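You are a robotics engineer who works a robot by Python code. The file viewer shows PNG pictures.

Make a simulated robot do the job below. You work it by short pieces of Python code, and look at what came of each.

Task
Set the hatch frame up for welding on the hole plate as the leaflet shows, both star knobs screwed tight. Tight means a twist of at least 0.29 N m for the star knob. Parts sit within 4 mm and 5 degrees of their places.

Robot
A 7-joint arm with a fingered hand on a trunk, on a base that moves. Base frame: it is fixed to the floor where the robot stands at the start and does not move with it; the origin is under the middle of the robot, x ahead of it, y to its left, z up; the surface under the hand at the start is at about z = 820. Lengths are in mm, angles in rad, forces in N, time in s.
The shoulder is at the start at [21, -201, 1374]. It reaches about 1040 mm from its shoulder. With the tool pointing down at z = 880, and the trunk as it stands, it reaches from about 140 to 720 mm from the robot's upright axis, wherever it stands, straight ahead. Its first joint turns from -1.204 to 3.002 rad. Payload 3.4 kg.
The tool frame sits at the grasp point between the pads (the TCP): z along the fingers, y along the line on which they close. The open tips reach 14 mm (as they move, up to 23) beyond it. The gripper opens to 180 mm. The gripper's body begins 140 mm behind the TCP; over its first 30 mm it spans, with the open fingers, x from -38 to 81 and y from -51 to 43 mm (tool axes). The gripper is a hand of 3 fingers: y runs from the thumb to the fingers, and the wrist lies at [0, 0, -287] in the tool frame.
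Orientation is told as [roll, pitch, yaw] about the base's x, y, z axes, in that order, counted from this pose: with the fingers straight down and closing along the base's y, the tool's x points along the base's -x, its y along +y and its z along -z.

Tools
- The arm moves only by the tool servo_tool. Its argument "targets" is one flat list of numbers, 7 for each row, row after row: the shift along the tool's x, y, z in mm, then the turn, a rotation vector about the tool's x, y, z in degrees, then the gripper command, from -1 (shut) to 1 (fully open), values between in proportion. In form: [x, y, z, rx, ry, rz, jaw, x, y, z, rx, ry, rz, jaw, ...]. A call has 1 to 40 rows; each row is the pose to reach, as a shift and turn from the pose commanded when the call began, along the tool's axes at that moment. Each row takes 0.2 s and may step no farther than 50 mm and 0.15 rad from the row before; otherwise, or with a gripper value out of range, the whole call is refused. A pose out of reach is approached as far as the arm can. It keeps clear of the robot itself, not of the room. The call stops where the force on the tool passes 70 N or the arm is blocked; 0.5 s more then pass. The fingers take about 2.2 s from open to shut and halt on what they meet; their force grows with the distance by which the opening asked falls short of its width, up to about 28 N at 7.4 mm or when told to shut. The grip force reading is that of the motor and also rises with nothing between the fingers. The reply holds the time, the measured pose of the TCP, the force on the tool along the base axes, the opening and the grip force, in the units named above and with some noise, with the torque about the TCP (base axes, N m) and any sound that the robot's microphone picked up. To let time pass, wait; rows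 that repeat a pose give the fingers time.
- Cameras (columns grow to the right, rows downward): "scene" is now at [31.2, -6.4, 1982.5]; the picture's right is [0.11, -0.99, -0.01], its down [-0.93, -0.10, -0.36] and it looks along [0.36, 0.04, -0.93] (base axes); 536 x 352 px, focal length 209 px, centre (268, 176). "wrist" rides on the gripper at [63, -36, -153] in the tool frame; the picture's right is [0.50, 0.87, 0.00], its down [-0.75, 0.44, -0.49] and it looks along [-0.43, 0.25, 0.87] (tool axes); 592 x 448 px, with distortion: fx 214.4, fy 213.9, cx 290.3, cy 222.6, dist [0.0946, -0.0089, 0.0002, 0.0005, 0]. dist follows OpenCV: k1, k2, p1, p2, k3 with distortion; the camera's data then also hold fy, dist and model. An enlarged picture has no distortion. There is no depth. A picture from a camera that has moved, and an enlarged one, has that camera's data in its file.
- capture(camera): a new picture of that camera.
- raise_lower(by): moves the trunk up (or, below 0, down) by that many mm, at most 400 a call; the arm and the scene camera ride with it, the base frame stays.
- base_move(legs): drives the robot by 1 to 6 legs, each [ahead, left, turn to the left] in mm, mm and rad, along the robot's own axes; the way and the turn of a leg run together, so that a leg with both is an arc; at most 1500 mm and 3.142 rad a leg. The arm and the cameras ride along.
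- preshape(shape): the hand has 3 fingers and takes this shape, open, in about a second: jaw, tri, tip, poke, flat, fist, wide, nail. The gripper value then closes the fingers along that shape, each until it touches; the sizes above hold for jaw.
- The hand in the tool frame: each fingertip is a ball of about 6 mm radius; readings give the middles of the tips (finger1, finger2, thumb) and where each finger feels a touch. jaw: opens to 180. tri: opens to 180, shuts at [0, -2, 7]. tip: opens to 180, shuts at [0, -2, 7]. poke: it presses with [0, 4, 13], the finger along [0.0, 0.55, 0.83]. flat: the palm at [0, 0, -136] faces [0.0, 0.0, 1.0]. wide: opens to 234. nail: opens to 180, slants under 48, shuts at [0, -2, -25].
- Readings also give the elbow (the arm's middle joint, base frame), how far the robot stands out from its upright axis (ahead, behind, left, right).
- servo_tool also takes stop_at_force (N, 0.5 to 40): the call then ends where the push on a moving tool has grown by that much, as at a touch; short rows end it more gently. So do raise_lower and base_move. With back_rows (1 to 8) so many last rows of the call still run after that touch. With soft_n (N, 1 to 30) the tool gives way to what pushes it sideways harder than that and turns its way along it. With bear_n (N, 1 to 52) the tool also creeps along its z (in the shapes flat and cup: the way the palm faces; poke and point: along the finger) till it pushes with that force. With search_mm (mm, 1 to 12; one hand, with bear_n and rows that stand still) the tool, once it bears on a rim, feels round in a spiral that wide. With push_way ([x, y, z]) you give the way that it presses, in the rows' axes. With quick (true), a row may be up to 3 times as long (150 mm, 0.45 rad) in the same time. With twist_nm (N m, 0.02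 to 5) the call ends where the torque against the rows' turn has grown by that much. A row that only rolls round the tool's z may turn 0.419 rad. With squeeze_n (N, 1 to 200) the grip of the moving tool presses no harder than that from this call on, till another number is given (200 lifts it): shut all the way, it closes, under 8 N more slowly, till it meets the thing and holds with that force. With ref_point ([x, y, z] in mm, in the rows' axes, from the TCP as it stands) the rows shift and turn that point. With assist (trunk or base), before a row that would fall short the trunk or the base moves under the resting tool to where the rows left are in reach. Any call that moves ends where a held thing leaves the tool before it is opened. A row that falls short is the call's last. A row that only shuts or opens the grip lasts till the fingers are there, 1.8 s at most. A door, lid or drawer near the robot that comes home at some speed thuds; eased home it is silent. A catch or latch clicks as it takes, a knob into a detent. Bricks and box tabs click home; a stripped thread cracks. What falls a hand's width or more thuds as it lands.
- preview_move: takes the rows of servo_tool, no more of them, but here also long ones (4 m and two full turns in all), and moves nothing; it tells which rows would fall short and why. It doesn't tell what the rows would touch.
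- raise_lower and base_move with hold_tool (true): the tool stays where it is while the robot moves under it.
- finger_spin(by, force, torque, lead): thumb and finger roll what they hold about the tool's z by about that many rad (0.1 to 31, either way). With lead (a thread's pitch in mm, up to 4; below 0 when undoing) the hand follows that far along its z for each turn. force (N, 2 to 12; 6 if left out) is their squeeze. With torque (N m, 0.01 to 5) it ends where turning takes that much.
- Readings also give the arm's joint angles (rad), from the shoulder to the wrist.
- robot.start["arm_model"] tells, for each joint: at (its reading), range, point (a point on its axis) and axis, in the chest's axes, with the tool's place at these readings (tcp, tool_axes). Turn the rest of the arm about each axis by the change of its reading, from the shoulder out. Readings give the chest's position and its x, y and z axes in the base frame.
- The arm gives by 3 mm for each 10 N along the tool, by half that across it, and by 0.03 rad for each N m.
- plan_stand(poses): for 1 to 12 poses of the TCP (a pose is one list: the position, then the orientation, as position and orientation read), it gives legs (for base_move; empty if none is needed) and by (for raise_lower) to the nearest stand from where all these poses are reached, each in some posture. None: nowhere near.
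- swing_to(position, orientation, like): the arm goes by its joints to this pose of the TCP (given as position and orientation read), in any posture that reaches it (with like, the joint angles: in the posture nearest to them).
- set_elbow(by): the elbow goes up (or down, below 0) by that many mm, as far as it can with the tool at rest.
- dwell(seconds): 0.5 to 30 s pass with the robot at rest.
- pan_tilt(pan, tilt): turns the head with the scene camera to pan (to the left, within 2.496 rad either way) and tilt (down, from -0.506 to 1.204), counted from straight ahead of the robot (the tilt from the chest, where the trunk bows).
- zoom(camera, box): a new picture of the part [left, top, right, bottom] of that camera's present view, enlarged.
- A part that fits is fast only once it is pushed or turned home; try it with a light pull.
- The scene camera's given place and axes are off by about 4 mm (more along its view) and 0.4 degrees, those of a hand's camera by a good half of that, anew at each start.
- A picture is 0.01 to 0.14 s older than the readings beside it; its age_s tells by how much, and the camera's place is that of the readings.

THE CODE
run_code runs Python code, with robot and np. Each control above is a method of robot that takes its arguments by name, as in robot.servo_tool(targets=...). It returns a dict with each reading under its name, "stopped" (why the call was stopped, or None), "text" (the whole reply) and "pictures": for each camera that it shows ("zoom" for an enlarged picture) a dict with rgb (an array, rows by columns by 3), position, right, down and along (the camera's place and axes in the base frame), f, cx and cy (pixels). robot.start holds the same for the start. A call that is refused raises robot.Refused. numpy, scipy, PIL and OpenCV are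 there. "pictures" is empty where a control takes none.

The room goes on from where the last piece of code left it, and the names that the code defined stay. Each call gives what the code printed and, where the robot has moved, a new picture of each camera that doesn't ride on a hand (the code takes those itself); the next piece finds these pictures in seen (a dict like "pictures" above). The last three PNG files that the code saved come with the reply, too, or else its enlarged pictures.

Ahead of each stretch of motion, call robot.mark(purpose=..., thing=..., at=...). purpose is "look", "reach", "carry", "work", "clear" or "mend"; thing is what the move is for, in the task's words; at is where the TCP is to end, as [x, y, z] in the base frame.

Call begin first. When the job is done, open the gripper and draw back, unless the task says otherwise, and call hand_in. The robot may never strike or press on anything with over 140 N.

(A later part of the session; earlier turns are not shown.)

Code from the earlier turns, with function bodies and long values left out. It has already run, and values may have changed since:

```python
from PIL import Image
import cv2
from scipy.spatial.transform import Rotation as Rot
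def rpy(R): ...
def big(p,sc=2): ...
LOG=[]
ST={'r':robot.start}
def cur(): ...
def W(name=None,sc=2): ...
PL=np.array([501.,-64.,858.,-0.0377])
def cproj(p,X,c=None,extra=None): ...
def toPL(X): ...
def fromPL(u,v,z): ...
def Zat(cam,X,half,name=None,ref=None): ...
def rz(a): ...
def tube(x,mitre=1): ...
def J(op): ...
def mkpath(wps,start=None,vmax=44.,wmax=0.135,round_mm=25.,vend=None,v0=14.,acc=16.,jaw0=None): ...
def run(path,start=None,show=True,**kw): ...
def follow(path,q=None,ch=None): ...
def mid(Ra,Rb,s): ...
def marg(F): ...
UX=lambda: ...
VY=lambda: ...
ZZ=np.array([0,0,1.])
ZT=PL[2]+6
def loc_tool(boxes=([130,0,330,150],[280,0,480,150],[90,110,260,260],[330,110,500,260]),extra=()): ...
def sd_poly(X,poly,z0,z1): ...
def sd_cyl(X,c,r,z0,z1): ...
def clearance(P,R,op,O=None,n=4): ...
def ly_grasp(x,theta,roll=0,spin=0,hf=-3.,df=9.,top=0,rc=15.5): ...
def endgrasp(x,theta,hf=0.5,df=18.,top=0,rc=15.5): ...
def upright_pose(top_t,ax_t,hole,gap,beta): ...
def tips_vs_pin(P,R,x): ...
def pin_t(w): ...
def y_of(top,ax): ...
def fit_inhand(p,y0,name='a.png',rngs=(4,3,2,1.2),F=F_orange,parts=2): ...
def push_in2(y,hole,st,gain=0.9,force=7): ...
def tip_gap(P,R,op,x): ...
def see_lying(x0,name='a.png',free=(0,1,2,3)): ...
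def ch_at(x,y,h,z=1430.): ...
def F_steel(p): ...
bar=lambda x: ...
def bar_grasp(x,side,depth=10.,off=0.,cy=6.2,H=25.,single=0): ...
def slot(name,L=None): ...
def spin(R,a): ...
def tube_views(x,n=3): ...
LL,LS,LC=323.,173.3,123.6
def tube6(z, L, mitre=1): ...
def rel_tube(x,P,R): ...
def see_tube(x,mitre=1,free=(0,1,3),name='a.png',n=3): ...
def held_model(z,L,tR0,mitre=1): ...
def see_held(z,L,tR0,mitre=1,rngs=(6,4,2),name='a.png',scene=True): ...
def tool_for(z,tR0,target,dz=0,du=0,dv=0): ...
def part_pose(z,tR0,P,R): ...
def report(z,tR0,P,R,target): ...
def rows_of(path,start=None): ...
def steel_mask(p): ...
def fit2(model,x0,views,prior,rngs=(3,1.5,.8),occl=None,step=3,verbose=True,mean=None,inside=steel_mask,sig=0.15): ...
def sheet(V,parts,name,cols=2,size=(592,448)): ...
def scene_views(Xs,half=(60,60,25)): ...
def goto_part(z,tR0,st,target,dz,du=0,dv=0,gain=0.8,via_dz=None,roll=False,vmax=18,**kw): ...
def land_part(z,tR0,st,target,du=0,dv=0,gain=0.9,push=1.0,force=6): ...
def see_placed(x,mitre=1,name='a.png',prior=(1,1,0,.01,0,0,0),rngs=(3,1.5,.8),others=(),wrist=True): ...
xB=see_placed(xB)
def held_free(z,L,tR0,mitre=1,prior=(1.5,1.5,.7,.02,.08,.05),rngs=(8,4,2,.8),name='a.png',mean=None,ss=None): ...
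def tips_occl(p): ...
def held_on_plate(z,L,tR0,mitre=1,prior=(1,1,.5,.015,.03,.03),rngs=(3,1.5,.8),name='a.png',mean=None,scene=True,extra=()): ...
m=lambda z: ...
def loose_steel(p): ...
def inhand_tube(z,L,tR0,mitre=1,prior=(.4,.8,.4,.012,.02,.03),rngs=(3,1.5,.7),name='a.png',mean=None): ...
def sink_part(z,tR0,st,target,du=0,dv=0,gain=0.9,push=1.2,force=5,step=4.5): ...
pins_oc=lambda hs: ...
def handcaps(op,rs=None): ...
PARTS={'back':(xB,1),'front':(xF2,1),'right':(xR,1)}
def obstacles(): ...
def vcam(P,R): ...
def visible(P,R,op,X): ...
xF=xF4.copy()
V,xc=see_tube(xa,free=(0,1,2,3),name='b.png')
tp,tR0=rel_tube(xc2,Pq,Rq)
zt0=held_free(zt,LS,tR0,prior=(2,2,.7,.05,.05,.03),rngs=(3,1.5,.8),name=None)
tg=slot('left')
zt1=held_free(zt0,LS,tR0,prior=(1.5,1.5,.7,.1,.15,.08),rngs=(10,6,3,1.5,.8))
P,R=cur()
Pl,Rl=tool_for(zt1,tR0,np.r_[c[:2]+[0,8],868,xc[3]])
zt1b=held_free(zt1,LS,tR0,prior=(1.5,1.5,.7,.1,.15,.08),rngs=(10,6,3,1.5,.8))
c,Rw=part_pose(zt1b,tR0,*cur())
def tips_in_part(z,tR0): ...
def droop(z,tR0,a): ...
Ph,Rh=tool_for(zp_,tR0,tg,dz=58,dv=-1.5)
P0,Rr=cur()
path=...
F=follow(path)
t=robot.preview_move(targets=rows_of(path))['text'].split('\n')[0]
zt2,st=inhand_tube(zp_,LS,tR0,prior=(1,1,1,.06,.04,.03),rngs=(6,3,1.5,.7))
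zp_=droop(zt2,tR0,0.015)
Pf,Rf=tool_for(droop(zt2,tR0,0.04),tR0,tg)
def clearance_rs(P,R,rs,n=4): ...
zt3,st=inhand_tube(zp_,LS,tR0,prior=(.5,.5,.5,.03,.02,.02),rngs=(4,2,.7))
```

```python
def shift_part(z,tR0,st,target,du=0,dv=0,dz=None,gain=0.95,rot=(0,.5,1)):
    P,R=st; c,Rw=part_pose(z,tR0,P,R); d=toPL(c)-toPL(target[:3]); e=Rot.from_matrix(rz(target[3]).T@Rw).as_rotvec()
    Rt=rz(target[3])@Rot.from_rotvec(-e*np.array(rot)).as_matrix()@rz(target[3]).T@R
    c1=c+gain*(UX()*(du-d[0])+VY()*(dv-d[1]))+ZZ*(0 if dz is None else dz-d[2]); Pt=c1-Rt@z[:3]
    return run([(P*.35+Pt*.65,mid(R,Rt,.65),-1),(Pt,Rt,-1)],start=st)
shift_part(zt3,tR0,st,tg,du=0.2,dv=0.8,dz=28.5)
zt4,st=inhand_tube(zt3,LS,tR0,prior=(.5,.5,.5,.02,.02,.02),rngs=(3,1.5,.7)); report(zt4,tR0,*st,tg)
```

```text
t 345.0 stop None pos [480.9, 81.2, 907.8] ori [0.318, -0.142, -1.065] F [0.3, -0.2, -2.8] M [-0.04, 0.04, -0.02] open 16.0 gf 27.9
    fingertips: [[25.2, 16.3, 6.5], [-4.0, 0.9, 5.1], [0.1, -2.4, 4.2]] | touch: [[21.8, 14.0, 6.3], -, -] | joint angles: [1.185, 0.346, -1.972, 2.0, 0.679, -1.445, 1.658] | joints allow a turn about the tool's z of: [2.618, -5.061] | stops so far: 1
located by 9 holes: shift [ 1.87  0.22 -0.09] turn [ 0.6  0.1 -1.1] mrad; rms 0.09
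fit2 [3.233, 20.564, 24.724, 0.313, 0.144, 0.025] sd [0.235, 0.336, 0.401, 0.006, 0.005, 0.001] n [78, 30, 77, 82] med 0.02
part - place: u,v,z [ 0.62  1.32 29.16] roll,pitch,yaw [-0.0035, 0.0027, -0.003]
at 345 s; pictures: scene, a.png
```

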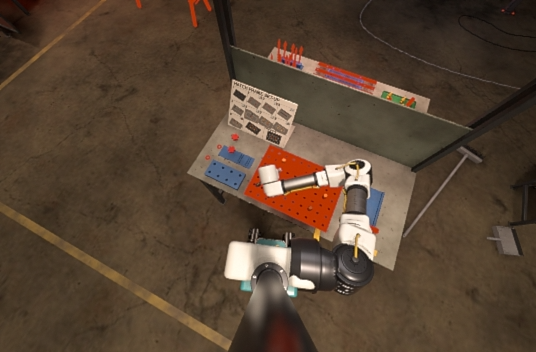

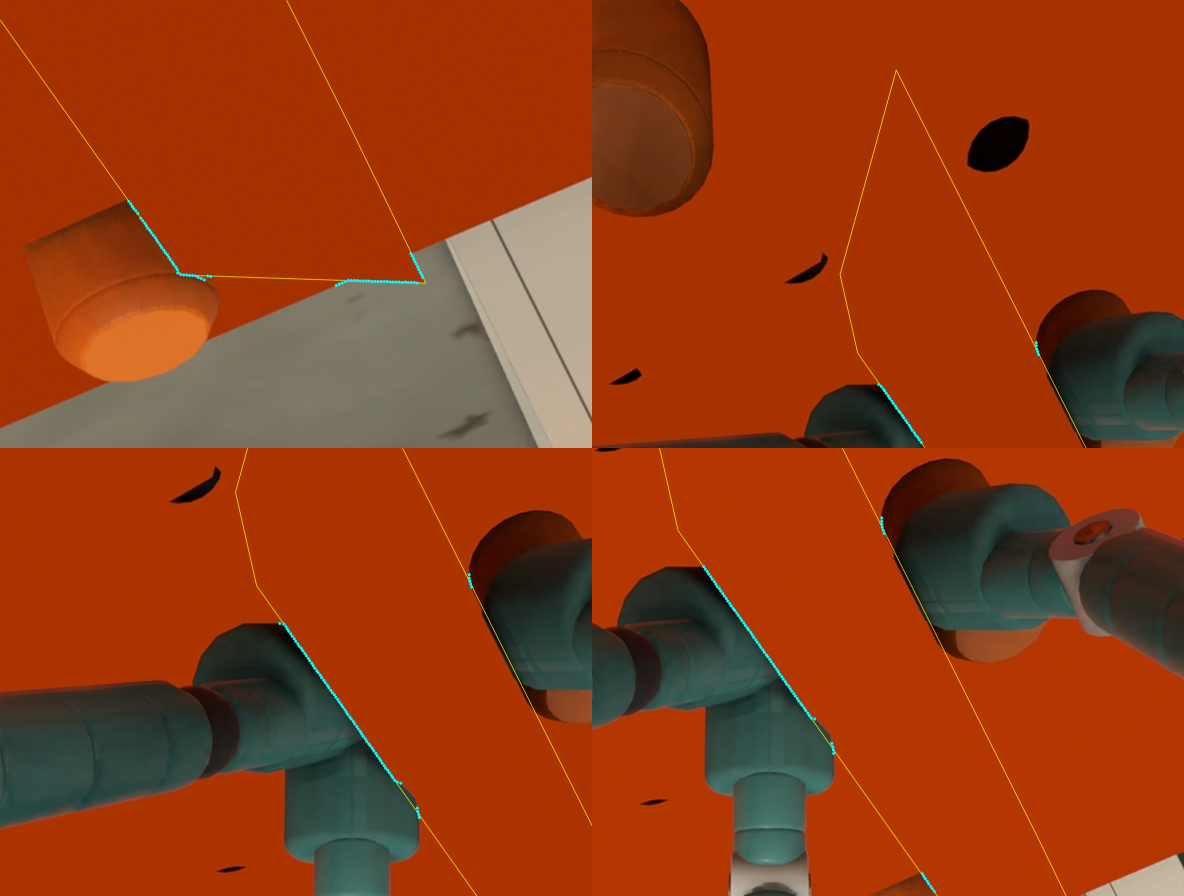

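```python
q=Zat('wrist',fromPL(-52,128,864),[14,14,8]); st,ws=loc_tool(); q['ex']=ws[0]['ex']
x_=fit2(tube,xF,[q],(.3,3,0,0,0,0,0),rngs=(2,1,.6),step=2,inside=loose_steel); print(toPL(x_[:3])); sheet([q],tube(x_),'b.png',cols=1,size=(1184,896))
assert abs(toPL(x_[:3])[1])<1.6
sink_part(zt4,tR0,st,tg,du=0.2,dv=1.0,gain=0.8)
zt5,st=inhand_tube(zt4,LS,tR0,prior=(.5,.5,.5,.04,.02,.02),rngs=(3,1.5,.7)); report(zt5,tR0,*st,tg)
```

```text
located by 9 holes: shift [ 1.87  0.22 -0.09] turn [ 0.7  0.1 -1.1] mrad; rms 0.09
fit2 [423.493, -54.281, 861.986, -1.602, 323.0, 25.0, 25.0] sd [0.053, 0.162, 0.0, 0.0, 0.0, 0.0, 0.0] n [74] med 0.0
[-75.65  -0.38 861.99]
t 347.3 stop None pos [482.0, 80.9, 880.3] ori [0.317, -0.142, -1.063] F [-0.5, -0.6, 2.0] M [0.03, 0.02, 0.02] open 16.0 gf 28.1
    fingertips: [[25.2, 16.3, 6.5], [-4.0, 0.9, 5.1], [0.1, -2.4, 4.2]] | touch: [[22.0, 13.7, 7.9], -, -] | joint angles: [1.152, 0.332, -2.004, 1.936, 0.644, -1.393, 1.656] | joints allow a turn about the tool's z of: [2.618, -5.061] | stops so far: 1
located by 5 holes: shift [0.39 1.31 0.43] turn [ 0.2 -0.4  1.1] mrad; rms 0.07
fit2 [3.148, 20.512, 24.718, 0.317, 0.145, 0.024] sd [0.346, 0.455, 0.493, 0.022, 0.016, 0.007] n [24, 72, 71] med 0.01
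part - place: u,v,z [1.64 1.56 1.63] roll,pitch,yaw [-0.002, -0.0042, -0.0042]
at 347 s; pictures: scene, b.png, a.png
```

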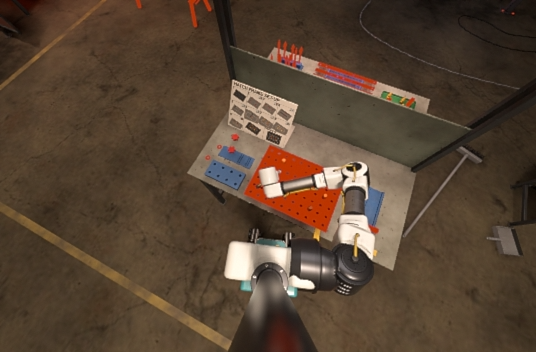

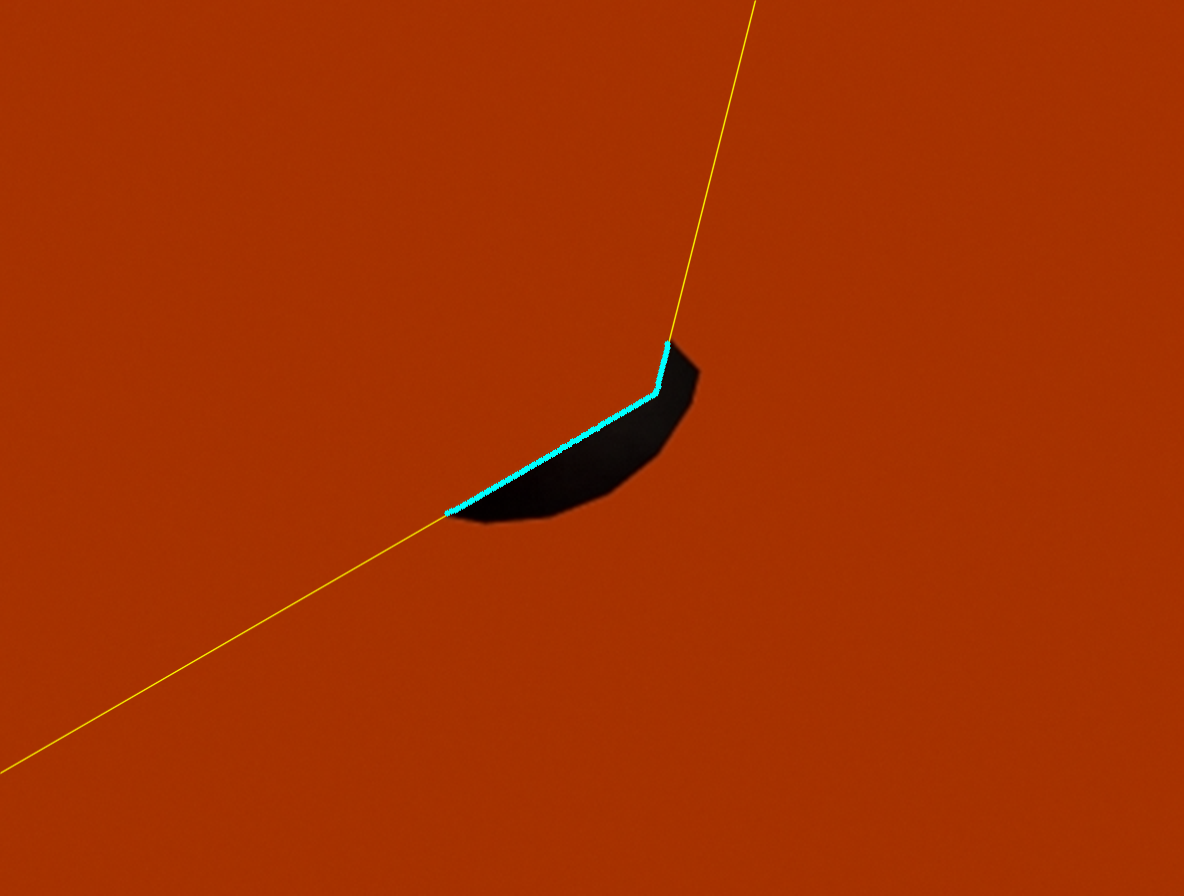

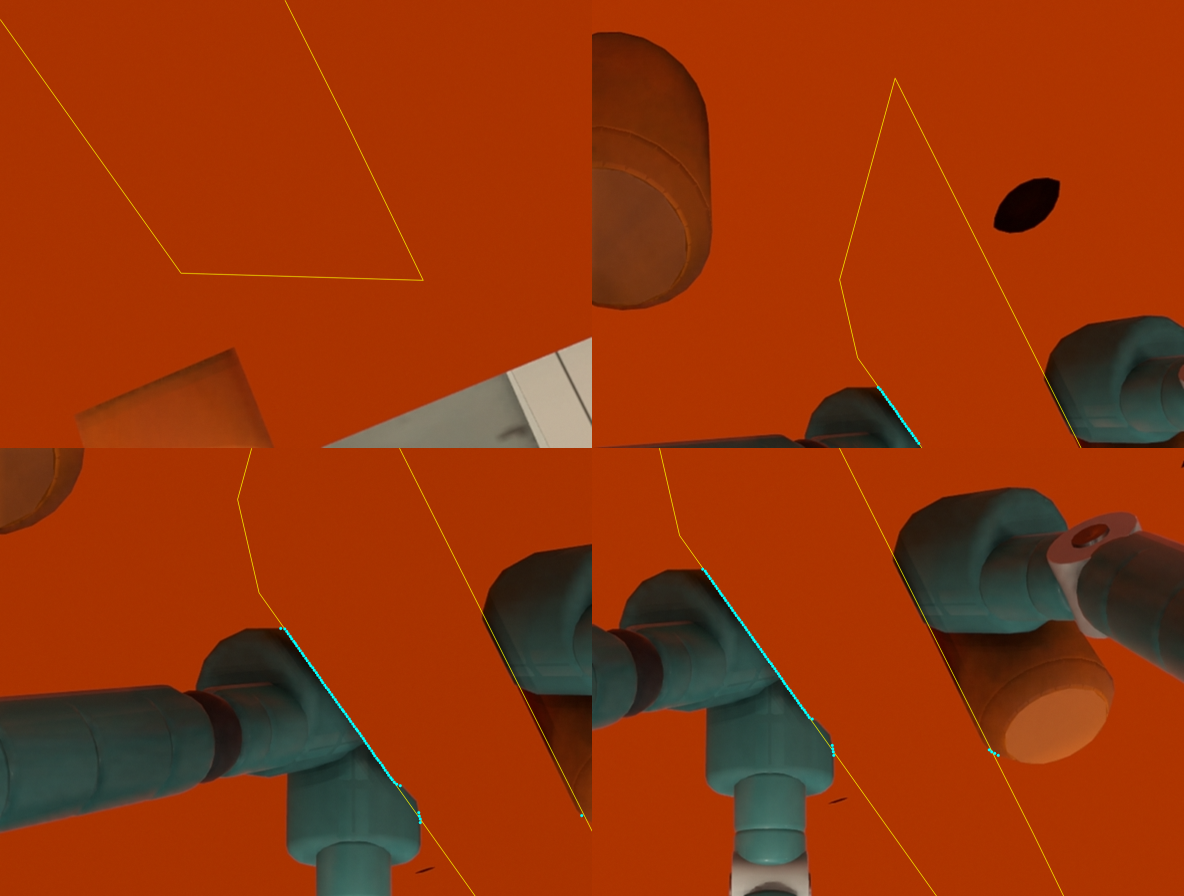

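```python
xF=x_.copy(); PARTS['front']=(xF,1)
xLf=np.r_[fromPL(0.8,150.5,ZT),PL[3]+np.pi,LS,25,25]; PARTS['left']=(xLf,1)
T=np.array(ST['r']['fingertips']); piv=(T[0]+T[1:].mean(0))/2
P,R=st; pw=P+R@piv; print(toPL(pw))
ang=np.arccos(-R[2,2]); 
for over in (0,0.08):
    Rv=Rot.from_rotvec(VY()*(ang+over)).as_matrix()@R; Pv=pw-Rv@piv; print(rpy(Rv).round(3),toPL(Pv))
    for op,sh,up in ((36,3,0),(42,6,0),(44,7,0),(44,7,4),(48,6,4)):
        print('   ',op,sh,up,clearance(Pv+VY()*sh+ZZ*up,Rv,op,n=4))
```

```text
[-19.19 150.78 876.53]
[ 0.02  0.04 -1.05] [-19.7  136.59 881.51]
    36 3 0 {'left': -5.1, 'pin42': 0.4, 'plate': 5.8, 'front': 6.5}
    42 6 0 {'left': 0.8, 'pin42': 1.2, 'front': 4.2, 'plate': 5.7}
    44 7 0 {'left': 1.3, 'pin42': 1.6, 'front': 3.5, 'plate': 5.7}
    44 7 4 {'left': 1.3, 'pin42': 1.6, 'front': 5.6, 'plate': 9.7}
    48 6 4 {'pin42': 1.8, 'left': 3.3, 'front': 4.1, 'plate': 9.6}
[-0.05  0.08 -1.05] [-19.3  136.59 881.53]
    36 3 0 {'left': -5.1, 'pin42': -1.5, 'plate': 4.1, 'front': 8.9}
    42 6 0 {'pin42': -0.2, 'left': 0.8, 'plate': 3.8, 'front': 6.7}
    44 7 0 {'pin42': 0.4, 'left': 1.3, 'plate': 3.7, 'front': 6.0}
    44 7 4 {'pin42': 0.4, 'left': 1.3, 'plate': 7.7, 'front': 7.8}
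    48 6 4 {'pin42': 0.8, 'left': 3.3, 'front': 6.3, 'plate': 7.6}
at 347 s; pictures: none, as the robot has not moved
```

```python
robot.mark(purpose='clear',thing='short tube',at=[float(v) for v in pw+[0,0,80]])
path=[]
for s in (.1,.28,.5,.72,.9,1):
    Rv=Rot.from_rotvec(VY()*(ang-0.02)*s).as_matrix()@R; path.append((pw+ZZ*0.5*min(1,s*4)-UX()*0.8*s-Rv@piv,Rv,-1))
run(path,start=st)
st,ws=loc_tool(); P,R=st; print('pinch',toPL(P+R@piv))
z_=np.r_[R.T@(xLf[:3]-P),Rot.from_matrix(R.T@rz(xLf[3])@tR0.T).as_rotvec()]
zt6,st=inhand_tube(z_,LS,tR0,prior=(1.5,1.5,.5,.03,.03,.02),rngs=(3,1.5,.7)); report(zt6,tR0,*st,tg)
```

```text
t 349.3 stop None pos [482.5, 80.5, 880.2] ori [0.043, 0.027, -1.048] F [-0.4, 0.3, 2.4] M [0.08, -0.1, -0.01] open 16.3 gf 28.2
    fingertips: [[23.7, 16.0, 6.8], [-3.7, 2.6, 6.1], [0.1, -2.4, 4.2]] | touch: [[21.6, 14.5, 7.3], -, -] | joint angles: [1.194, 0.386, -1.869, 1.836, 1.054, -1.232, 1.372] | joints allow a turn about the tool's z of: [2.793, -4.538] | stops so far: 1
located by 11 holes: shift [ 0.25 -0.28  1.39] turn [ 4.   0.4 -0. ] mrad; rms 0.11
pinch [-20.41 150.52 876.57]
located by 11 holes: shift [ 0.25 -0.28  1.39] turn [ 4.   0.5 -0. ] mrad; rms 0.11
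fit2 [0.013, 25.112, 20.646, 0.054, -0.025, 0.007] sd [0.786, 1.283, 0.496, 0.022, 0.018, 0.006] n [15, 94, 75] med 0.11
part - place: u,v,z [ 0.8   0.98 -0.01] roll,pitch,yaw [0.0037, -0.0086, 0.0094]
at 349 s; pictures: scene, a.png
```

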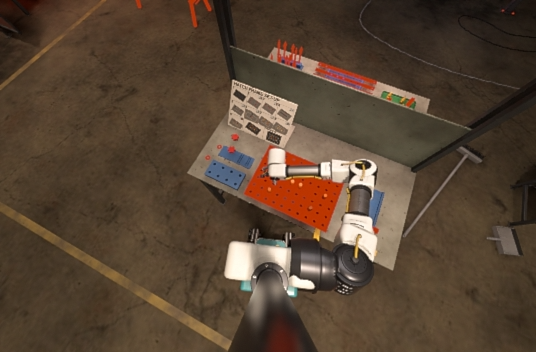

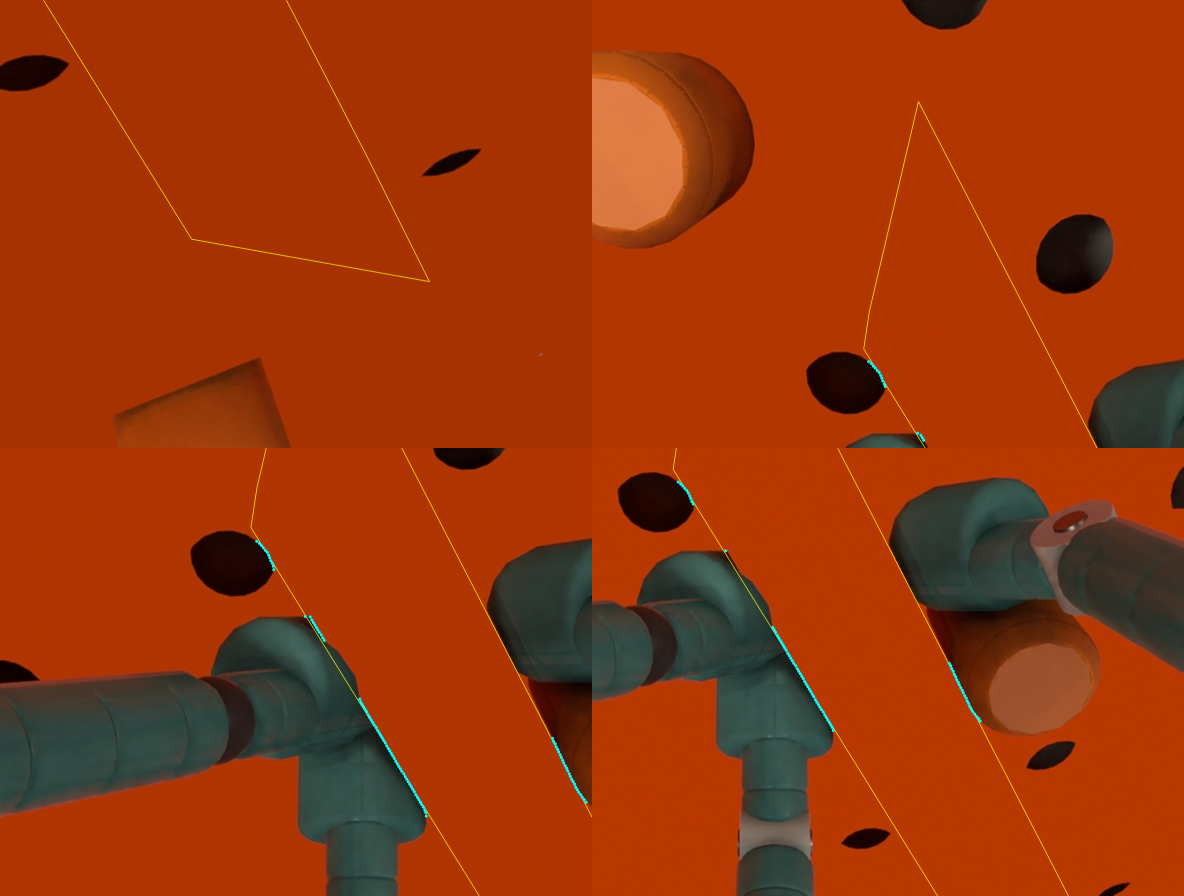

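```python
P,R=st
path=[(P,R,J(30)),(P+VY()*2.5,R,J(40)),(P+VY()*5,R,J(45)),(P+VY()*6.5+ZZ*1,R,J(46)),(P+VY()*6.5+ZZ*2,R,J(46))]
r=run(path,start=st)
xLf2=see_placed(xLf,others=tube(xB)+tube(xF)+pins_oc(((4,2),)),prior=(1,1,0,.015,0,0,0))
```

```text
t 352.7 stop None pos [481.8, 87.7, 882.6] ori [0.042, 0.025, -1.045] F [0.6, -1.0, 0.7] M [0.0, -0.05, -0.02] open 46.2 gf 0.1
    fingertips: [[25.3, 16.1, 6.7], [-25.1, 14.6, 6.4], [0.5, -28.8, 6.4]] | joint angles: [1.197, 0.37, -1.866, 1.824, 1.065, -1.236, 1.372] | joints allow a turn about the tool's z of: [2.793, -4.538] | stops so far: 1
located by 7 holes: shift [-0.89 -0.15  0.56] turn [2.2 0.6 0.1] mrad; rms 0.08
fit2 [504.382, 92.712, 861.986, 3.086, 173.3, 25.0, 25.0] sd [0.998, 0.078, 0.0, 0.001, 0.0, 0.0, 0.0] n [6, 5, 6] med 0.08
on plate: u,v [  0.76 148.99] yaw 3.1165
at 353 s; pictures: scene, a.png
```

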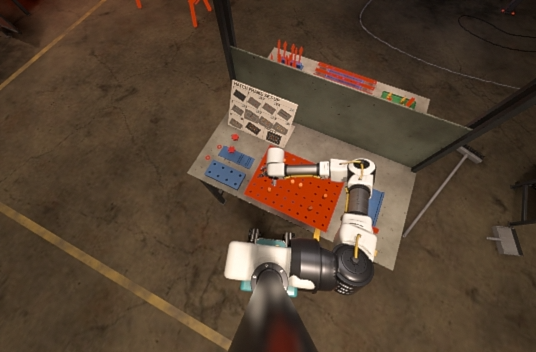

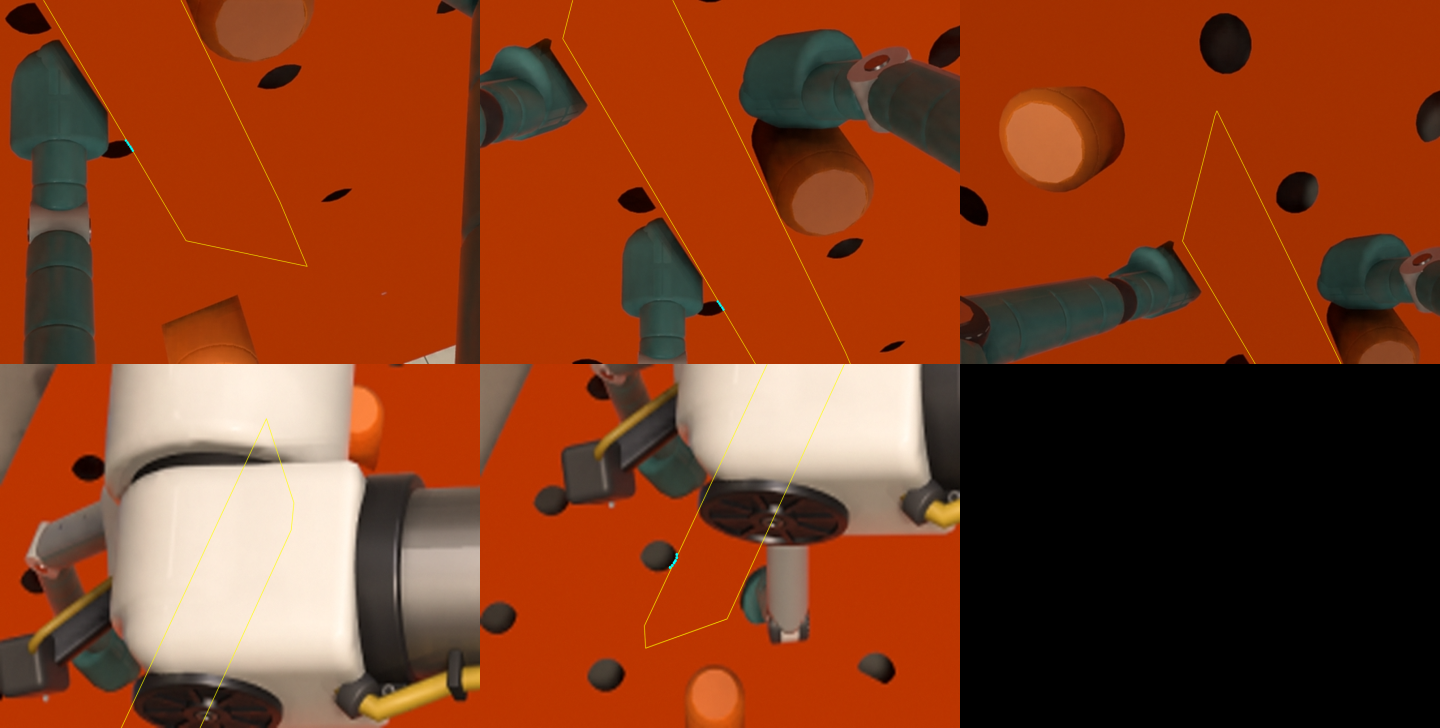

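```python
import inspect
names="cur upd brief run mkpath rows_of prev follow marg ik fk ch_at bleg RY Rof rpy mid spin rz lean align toPL fromPL holeXY Z Zat W save cproj conz ctri locate loc_tool toolof scene_views fitsil fit2 sheet overlay circle lathe boxpts strap tube bar tubepts F_steel F_rgb F_yellow F_red F_orange fingers_occl tips_occl pins_oc clearance clearance_rs handcaps obstacles visible vcam bar_grasp endgrasp slot see_tube rel_tube held_model held_free held_on_plate inhand_tube droop tips_in_part tool_for part_pose report goto_part shift_part sink_part land_part see_placed let_go check_pin look_channel steel_mask loose_steel".split()
import re
print(len(LOG))
print(LOG[-1])
for i,t in enumerate(LOG):
    d={l.split(':')[0]:l.split(':',1)[1].strip() for l in t.split('\n') if ':' in l}
    if 'fingertips' not in d: continue
    try:
        T=np.array(eval(d['fingertips'])); 
    except Exception as e:
        print(i,d['fingertips']); break
    if i>len(LOG)-75:
        print(i,d.get('t'),'op',d.get('opening'),'gf',d.get('gripper_force'),'r',np.hypot(T[:,0],T[:,1]).round(1).tolist(),'z',T[:,2].round(0).tolist(),d.get('touch','')[:80])
```

```text
ation: [0.042, 0.025, -1.045]
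contact_force: [0.6, -1.0, 0.7]
wrist_torque: [0.0, -0.05, -0.02]
opening: 46.2
gripper_force: 0.1
shape: jaw
fingertips: [[25.3, 16.1, 6.7], [-25.1, 14.6, 6.4], [0.5, -28.8, 6.4]]
joint angles: [1.197, 0.37, -1.866, 1.824, 1.065, -1.236, 1.372]
elbow: [481.1, -271.2, 1290.7]
joints allow a turn about the tool's z of: [2.793, -4.538]
trunk travel left (down, up): [-538.0, 4.0]
robot x, y, heading: [49.0, -81.8, 0.3]
stands out: [521.0, 279.0, 267.0, 384.0]
chest position: [51.0, -84.2, 1430.6]
chest axes: [[0.9543, 0.2987, -0.0023], [-0.2987, 0.9543, 0.0026], [0.003, -0.0018, 1.0]]
head pan, tilt: [0.105, 1.201]
stops so far: 1
60 172.8 op 20.4 gf 20.1 r [15.9, 17.0, 12.6] z [6.0, 7.0, 6.0] [[10.1, 8.0, 6.4], [-12.0, 7.8, 6.8], [0.9, -9.3, 5.6]]
61 175.5 op 20.6 gf 19.5 r [16.2, 17.6, 12.6] z [6.0, 6.0, 6.0] [[10.1, 7.2, 5.9], [-12.5, 8.4, 6.4], [0.3, -9.3, 5.8]]
62 176.7 op 42.7 gf 0.0 r [26.2, 28.6, 26.7] z [8.0, 7.0, 6.0] 
63 178.0 op 42.3 gf 0.1 r [26.2, 26.7, 26.7] z [8.0, 7.0, 6.0] 
64 180.5 op 40.4 gf 0.0 r [26.2, 27.3, 26.3] z [8.0, 8.0, 7.0] 
65 183.1 op 20.9 gf 13.5 r [16.4, 14.7, 15.1] z [7.0, 7.0, 6.0] [[10.9, 7.2, 7.5], [-10.1, 7.5, 6.6], [-0.2, -10.7, 5.4]]
66 186.4 op 21.3 gf 19.8 r [16.9, 14.7, 15.1] z [7.0, 7.0, 6.0] [[10.8, 6.9, 7.7], [-9.9, 5.6, 7.3], [0.1, -10.6, 5.5]]
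67 187.6 op 20.5 gf 19.7 r [15.8, 14.7, 15.1] z [6.0, 7.0, 6.0] [[11.0, 6.9, 7.1], [-9.8, 6.1, 6.8], [0.3, -11.3, 5.2]]
68 190.6 op 20.4 gf 20.1 r [15.9, 14.7, 15.1] z [6.0, 7.0, 6.0] [[11.5, 6.9, 5.9], [-9.4, 7.0, 7.6], [-0.3, -10.3, 5.9]]
69 191.7 op 42.9 gf 0.1 r [27.4, 27.7, 25.8] z [7.0, 7.0, 7.0] 
70 196.0 op 41.2 gf 0.0 r [26.6, 26.8, 27.2] z [7.0, 8.0, 7.0] 
71 198.7 op 18.4 gf 13.7 r [15.2, 16.2, 14.0] z [7.0, 7.0, 7.0] [[9.5, 7.3, 6.9], [-10.2, 7.4, 7.1], [-0.2, -11.2, 6.7]]
72 203.4 op 19.4 gf 19.9 r [15.5, 15.3, 14.8] z [7.0, 8.0, 6.0] [[9.5, 6.9, 7.5], [-10.3, 6.0, 7.2], [0.1, -10.9, 6.7]]
73 204.3 op 19.2 gf 20.4 r [15.5, 16.2, 14.8] z [7.0, 7.0, 6.0] [[9.5, 7.8, 7.0], [-11.0, 6.7, 7.1], [0.0, -11.3, 7.1]]
74 206.6 op 19.3 gf 20.2 r [15.5, 16.2, 14.8] z [7.0, 7.0, 6.0] [[10.1, 7.1, 7.1], [-10.4, 6.5, 7.1], [0.1, -10.7, 6.6]]
75 208.8 op 41.5 gf 0.1 r [27.0, 27.2, 26.3] z [8.0, 7.0, 7.0] 
76 212.7 op 39.5 gf 0.0 r [26.1, 26.1, 26.1] z [7.0, 7.0, 7.0] 
77 215.2 op 36.0 gf 0.0 r [23.5, 24.1, 23.1] z [7.0, 7.0, 7.0] [-, -, [-3.7, -24.9, 13.6]]
78 217.4 op 23.9 gf 13.8 r [16.0, 17.8, 16.8] z [6.0, 8.0, 5.0] [[12.6, 6.4, 11.9], [-10.8, 7.8, 5.9], [-1.5, -13.6, 6.0]]
79 219.0 op 23.5 gf 14.0 r [10.2, 18.6, 16.8] z [4.0, 7.0, 5.0] [[5.8, 4.3, 8.4], [-14.4, 5.8, 7.9], [-1.3, -14.5, 6.0]]
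80 222.3 op 23.3 gf 14.6 r [10.9, 17.6, 17.8] z [5.0, 6.0, 6.0] [[6.3, 3.3, 7.7], [-13.1, 5.0, 6.9], [-1.0, -15.8, 6.1]]
81 223.6 op 23.0 gf 14.3 r [11.7, 17.6, 17.7] z [5.0, 6.0, 8.0] [[5.8, 3.2, 6.5], [-12.9, 5.4, 6.8], [-1.1, -14.8, 6.1]]
82 226.3 op 23.4 gf 14.1 r [10.2, 17.6, 18.4] z [5.0, 6.0, 6.0] [[6.5, 2.3, 7.0], [-13.2, 5.1, 6.5], [-1.1, -14.5, 5.6]]
83 227.6 op 37.6 gf 0.0 r [26.4, 24.5, 25.6] z [7.0, 7.0, 8.0] 
84 230.5 op 39.7 gf 0.0 r [26.7, 26.6, 26.8] z [8.0, 7.0, 8.0] 
85 232.9 op 26.1 gf 8.0 r [17.7, 19.4, 19.5] z [8.0, 7.0, 7.0] [[14.3, 8.3, 12.8], [-14.5, 6.4, 6.8], [-3.0, -14.9, 7.1]]
86 235.0 op 25.0 gf 8.0 r [15.6, 17.3, 18.1] z [6.0, 7.0, 7.0] [[10.3, 4.9, 6.8], [-14.2, 6.0, 5.9], [-2.4, -14.0, 6.4]]
87 236.6 op 37.4 gf 0.0 r [23.0, 24.5, 24.5] z [6.0, 7.0, 7.0] [[20.8, 11.9, 14.6], -, -]
88 239.9 op 38.3 gf 0.0 r [25.0, 24.5, 25.7] z [8.0, 7.0, 7.0] 
89 241.4 op 33.4 gf 0.0 r [24.1, 24.4, 23.8] z [8.0, 7.0, 7.0] [[18.8, 15.4, 15.1], -, -]
90 242.8 op 22.8 gf 14.7 r [17.8, 17.0, 14.2] z [6.0, 7.0, 6.0] [[11.6, 8.9, 7.4], [-12.3, 5.8, 5.4], [0.5, -10.8, 8.3]]
91 245.5 op 20.9 gf 14.2 r [18.0, 16.0, 10.3] z [7.0, 7.0, 5.0] [[11.8, 8.9, 7.4], [-11.9, 8.8, 6.2], [0.2, -6.8, 6.5]]
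92 248.3 op 19.7 gf 13.8 r [18.0, 16.0, 10.8] z [7.0, 7.0, 6.0] [[11.8, 8.7, 7.6], [-10.9, 8.3, 5.6], [0.1, -7.5, 8.5]]
93 250.9 op 19.7 gf 13.3 r [18.5, 16.0, 10.8] z [6.0, 7.0, 6.0] [[11.4, 8.9, 7.3], [-10.8, 7.7, 6.2], [-0.4, -7.2, 7.7]]
94 252.0 op 19.7 gf 13.4 r [18.5, 16.0, 10.8] z [6.0, 7.0, 6.0] [[11.4, 8.8, 7.4], [-10.6, 7.6, 5.5], [0.0, -7.1, 8.8]]
95 254.8 op 19.7 gf 14.2 r [18.5, 17.9, 10.8] z [6.0, 7.0, 6.0] [[11.5, 8.2, 6.7], [-10.6, 9.1, 6.7], [0.8, -7.6, 8.8]]
96 256.6 op 40.1 gf 0.1 r [26.7, 26.3, 25.6] z [7.0, 6.0, 7.0] 
97 259.5 op 56.8 gf 0.0 r [34.0, 34.6, 35.3] z [7.0, 6.0, 7.0] 
98 260.6 op 56.8 gf 0.0 r [34.0, 34.6, 35.3] z [7.0, 6.0, 7.0] 
99 262.4 op 29.3 gf 23.9 r [10.3, 10.5, 22.6] z [3.0, 4.0, 6.0] [[4.0, 6.4, 3.3], [-2.9, 5.7, 4.0], [0.1, -18.9, 6.2]]
100 264.3 op 28.2 gf 24.4 r [8.3, 7.2, 24.5] z [4.0, 3.0, 8.0] [[6.3, 3.2, 4.9], [-2.8, 2.8, 6.6], [-0.3, -23.0, 6.9]]
101 270.7 op 29.0 gf 24.1 r [8.7, 7.2, 25.6] z [4.0, 3.0, 6.0] [[6.2, 2.4, 5.8], [-3.2, 3.4, 6.6], [0.4, -23.2, 6.2]]
102 272.0 op 29.0 gf 23.9 r [8.7, 7.2, 25.6] z [4.0, 3.0, 6.0] [[5.5, 2.3, 6.0], [-2.6, 2.7, 6.2], [-0.5, -24.0, 5.7]]
103 273.5 op 29.2 gf 23.6 r [8.7, 7.2, 25.6] z [4.0, 3.0, 6.0] [[6.1, 2.6, 4.5], [-3.2, 3.5, 6.3], [-0.1, -23.7, 5.5]]
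104 275.2 op 57.7 gf 0.2 r [35.5, 33.8, 35.4] z [8.0, 8.0, 7.0] 
105 278.9 op 57.7 gf 0.0 r [35.7, 35.1, 34.8] z [8.0, 7.0, 6.0] 
106 282.7 op 30.5 gf 24.0 r [8.6, 8.3, 25.5] z [3.0, 3.0, 6.0] [[4.0, 4.3, 4.4], [-4.7, 3.8, 5.4], [-0.1, -22.9, 6.0]]
107 284.7 op 30.5 gf 23.9 r [7.8, 9.4, 25.5] z [3.0, 4.0, 6.0] [[3.7, 3.2, 5.9], [-5.0, 2.7, 5.5], [-0.2, -22.1, 5.7]]
108 288.6 op 30.5 gf 24.2 r [7.8, 9.4, 25.5] z [3.0, 4.0, 6.0] [[4.3, 3.3, 5.5], [-5.8, 2.8, 5.3], [-0.4, -21.7, 5.2]]
109 289.9 op 30.5 gf 24.2 r [7.8, 9.4, 25.5] z [3.0, 4.0, 6.0] [[3.5, 2.8, 6.2], [-5.1, 2.9, 5.0], [0.1, -21.9, 6.5]]
110 291.5 op 30.5 gf 24.1 r [8.0, 9.4, 25.5] z [5.0, 4.0, 6.0] [[3.9, 2.2, 5.9], [-5.9, 2.9, 5.8], [0.1, -22.5, 6.4]]
111 293.9 op 57.1 gf 0.1 r [35.0, 34.8, 35.1] z [7.0, 7.0, 7.0] 
112 298.4 op 60.1 gf 0.0 r [35.6, 37.6, 36.0] z [7.0, 7.0, 7.0] 
113 301.2 op 26.5 gf 0.9 r [11.6, 17.8, 27.7] z [8.0, 8.0, 9.0] [[9.2, 2.3, 7.8], -, [0.0, -22.2, 8.0]]
114 302.7 op 25.7 gf 27.6 r [5.6, 8.6, 24.4] z [6.0, 6.0, 6.0] [[0.0, 3.9, 7.2], [-3.6, 4.2, 6.6], [-0.1, -23.3, 6.1]]
115 304.1 op 26.7 gf 28.0 r [3.5, 8.3, 27.3] z [6.0, 5.0, 5.0] [[0.6, 1.8, 7.3], [-4.6, 1.8, 6.2], [0.3, -24.3, 5.7]]
116 308.6 op 26.6 gf 28.1 r [3.0, 7.9, 28.0] z [4.0, 6.0, 6.0] [[0.0, 1.6, 6.9], [-6.5, 0.1, 6.2], [0.0, -25.6, 6.0]]
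117 309.7 op 26.6 gf 27.2 r [3.0, 7.9, 28.0] z [4.0, 6.0, 6.0] [[-0.6, 1.2, 7.5], [-6.7, 0.1, 5.5], [-0.7, -24.9, 6.6]]
118 312.4 op 27.0 gf 27.6 r [3.4, 7.4, 28.0] z [5.0, 6.0, 6.0] [[0.6, -0.4, 7.5], [-5.8, -0.4, 6.1], [0.5, -26.9, 6.5]]
119 312.9 op 27.1 gf 28.0 r [2.9, 7.4, 28.0] z [4.0, 6.0, 6.0] [[0.0, -0.2, 6.7], [-6.1, 0.1, 6.0], [-0.3, -26.8, 6.3]]
120 318.5 op 63.5 gf 0.1 r [32.4, 34.6, 42.4] z [8.0, 7.0, 7.0] [[47.3, 23.7, -11.6], -, [-3.2, -40.6, 7.8]]
121 322.1 op 57.9 gf 0.0 r [36.4, 34.9, 36.2] z [7.0, 8.0, 7.0] 
122 324.2 op 57.2 gf 0.1 r [34.5, 35.2, 35.1] z [7.0, 7.0, 6.0] 
123 326.5 op 57.8 gf 0.1 r [34.5, 36.2, 35.6] z [7.0, 8.0, 8.0] [-, [-26.0, 19.4, 7.1], [4.2, -34.2, 7.9]]
124 331.4 op 58.8 gf 0.1 r [35.6, 36.2, 35.8] z [8.0, 8.0, 7.0] 
125 334.6 op 14.9 gf 19.5 r [29.7, 4.1, 5.6] z [7.0, 5.0, 5.0] [[23.1, 12.4, 7.5], -, -]
126 336.0 op 15.6 gf 28.0 r [29.7, 4.1, 4.6] z [7.0, 5.0, 4.0] [[23.6, 14.3, 7.0], -, -]
127 337.7 op 15.9 gf 28.5 r [30.0, 4.1, 4.6] z [6.0, 5.0, 4.0] [[21.9, 13.9, 6.7], -, -]
128 343.2 op 16.0 gf 27.8 r [30.0, 4.1, 2.4] z [6.0, 5.0, 4.0] [[21.4, 13.7, 6.8], -, -]
129 344.3 op 16.0 gf 27.5 r [30.0, 4.1, 2.4] z [6.0, 5.0, 4.0] [[22.3, 13.2, 7.1], -, -]
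130 345.0 op 16.0 gf 27.9 r [30.0, 4.1, 2.4] z [6.0, 5.0, 4.0] [[21.8, 14.0, 6.3], -, -]
131 347.3 op 16.0 gf 28.1 r [30.0, 4.1, 2.4] z [6.0, 5.0, 4.0] [[22.0, 13.7, 7.9], -, -]
132 349.3 op 16.3 gf 28.2 r [28.6, 4.5, 2.4] z [7.0, 6.0, 4.0] [[21.6, 14.5, 7.3], -, -]
133 352.7 op 46.2 gf 0.1 r [30.0, 29.0, 28.8] z [7.0, 6.0, 6.0]
at 353 s; pictures: none, as the robot has not moved
```

```python
oth=[tube(PARTS[k][0],1)[0] for k in ('back','front')]
xl=see_placed(xLf,1,'a.png',prior=(2,2,0,.03,0,0,0),rngs=(4,2.5,1.2,.8),others=oth)
p=W('b.png')
s=Zat('scene',fromPL(0,-200,862),[330,430,10],'c.png')
```

```text
located by 6 holes: shift [-1.09 -0.13  0.63] turn [1.3 1.2 0.2] mrad; rms 0.08
fit2 [504.429, 93.398, 861.986, 3.095, 173.3, 25.0, 25.0] sd [1.998, 0.108, 0.0, 0.002, 0.0, 0.0, 0.0] n [23, 21, 5, 6] med 0.23
on plate: u,v [  0.79 149.68] yaw 3.1253
at 353 s; pictures: a.png, b.png, c.png
```

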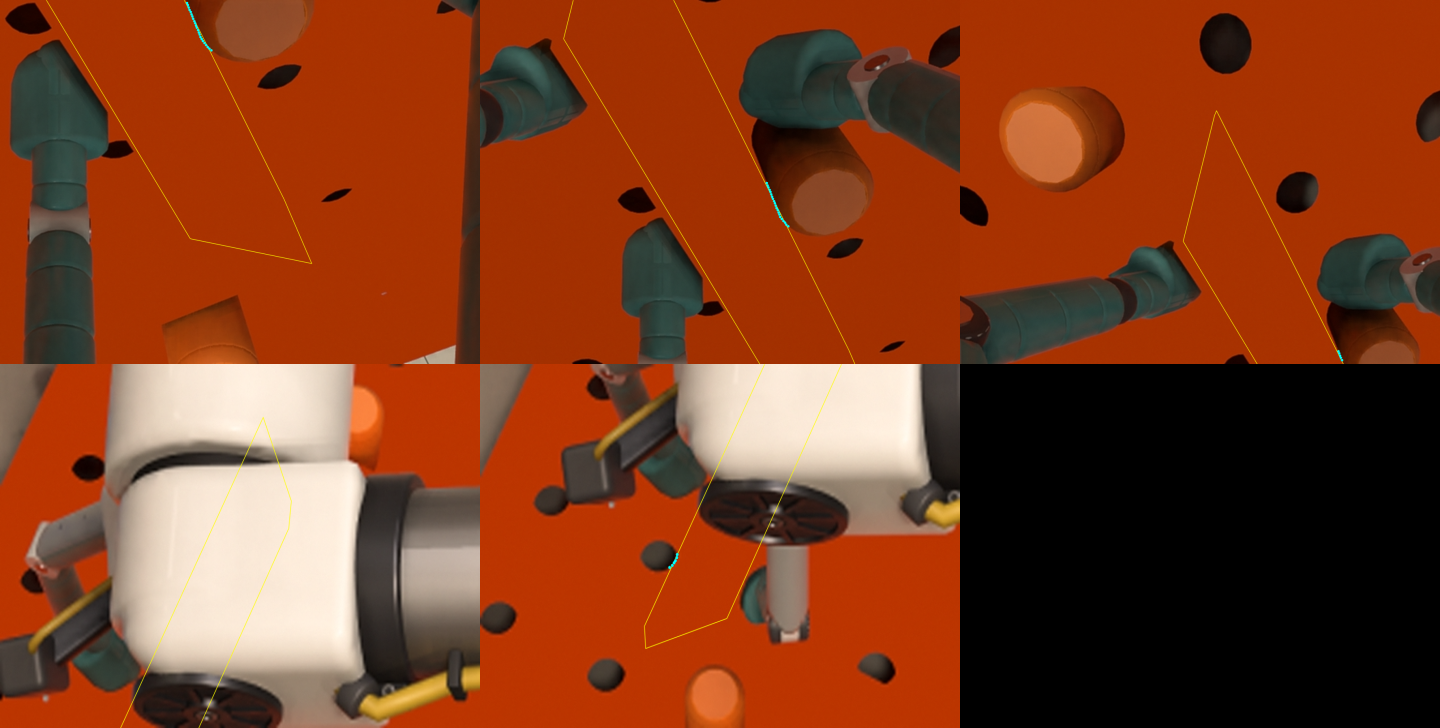

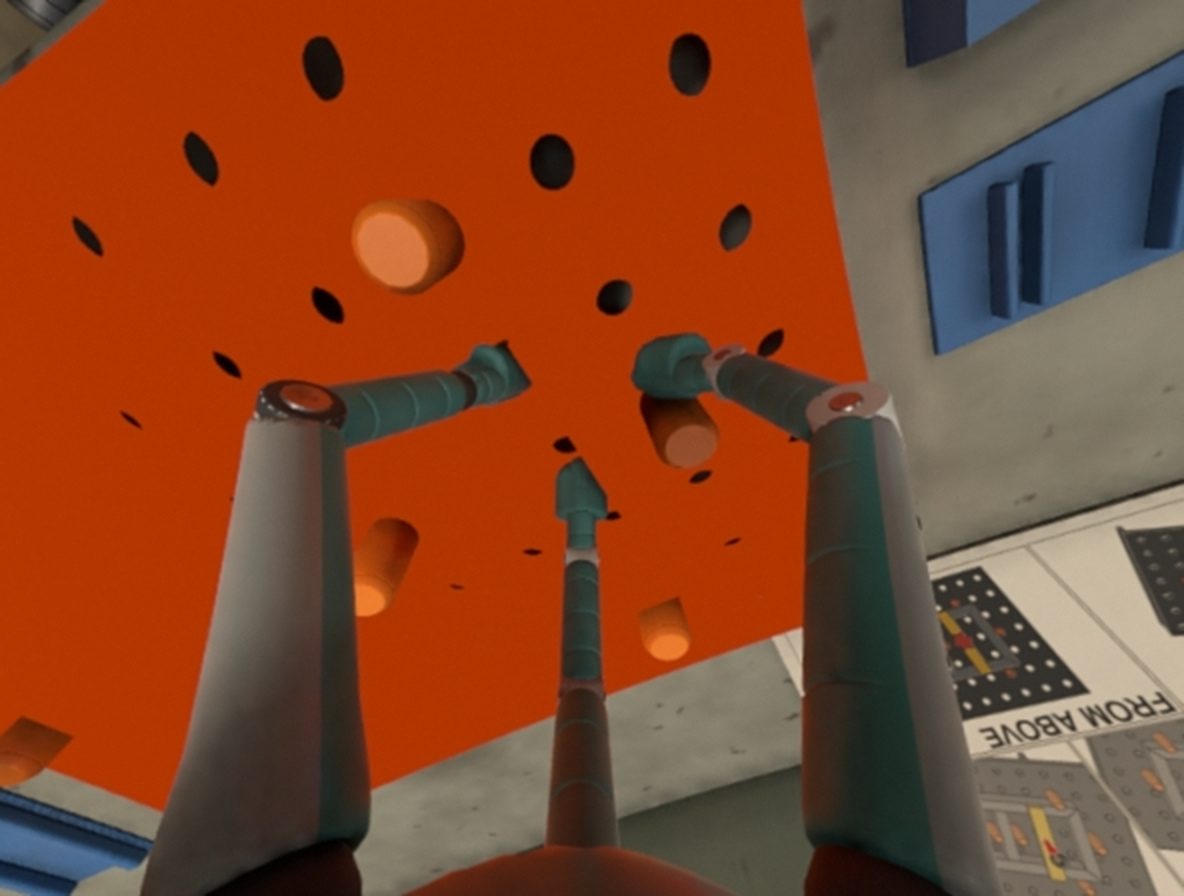

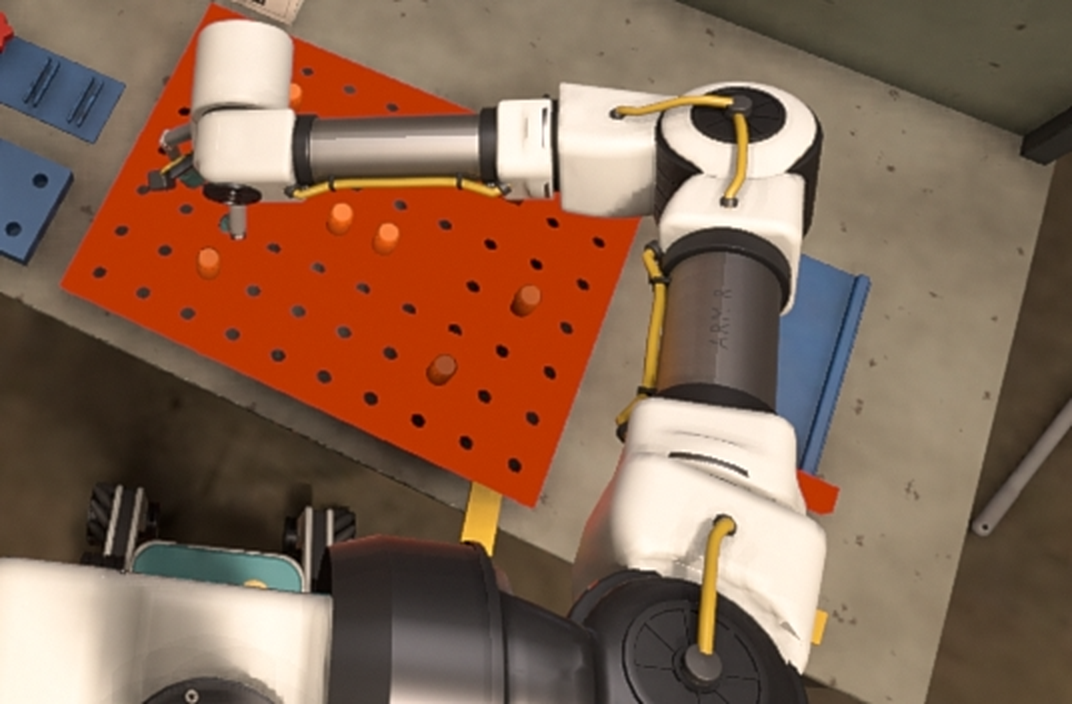

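```python
st,ws=loc_tool()
Vs=[Zat('wrist',fromPL(u,137,887),[22,22,4]) for u in (-48,-5,8)]
for v in Vs: v['ex']=ws[0].get('ex',np.zeros(6))
ims=[]
for v in Vs:
    im=big(v,2)
    for vv,col in ((134,(255,255,255)),(136,(0,255,255)),(138,(255,255,0))):
        uv=cproj(v,np.array([fromPL(u,vv,887) for u in (-70,40)]))*2
        cv2.line(im,tuple(np.round((uv[0]-.5)*16).astype(int)),tuple(np.round((uv[1]-.5)*16).astype(int)),col,1,cv2.LINE_AA,4)
    ims.append(im)
Image.fromarray(ims[0]).save('a.png');Image.fromarray(ims[2]).save('b.png')
```

```text
located by 6 holes: shift [-1.08 -0.13  0.63] turn [1.3 1.1 0.2] mrad; rms 0.08
at 353 s; pictures: a.png, b.png
```

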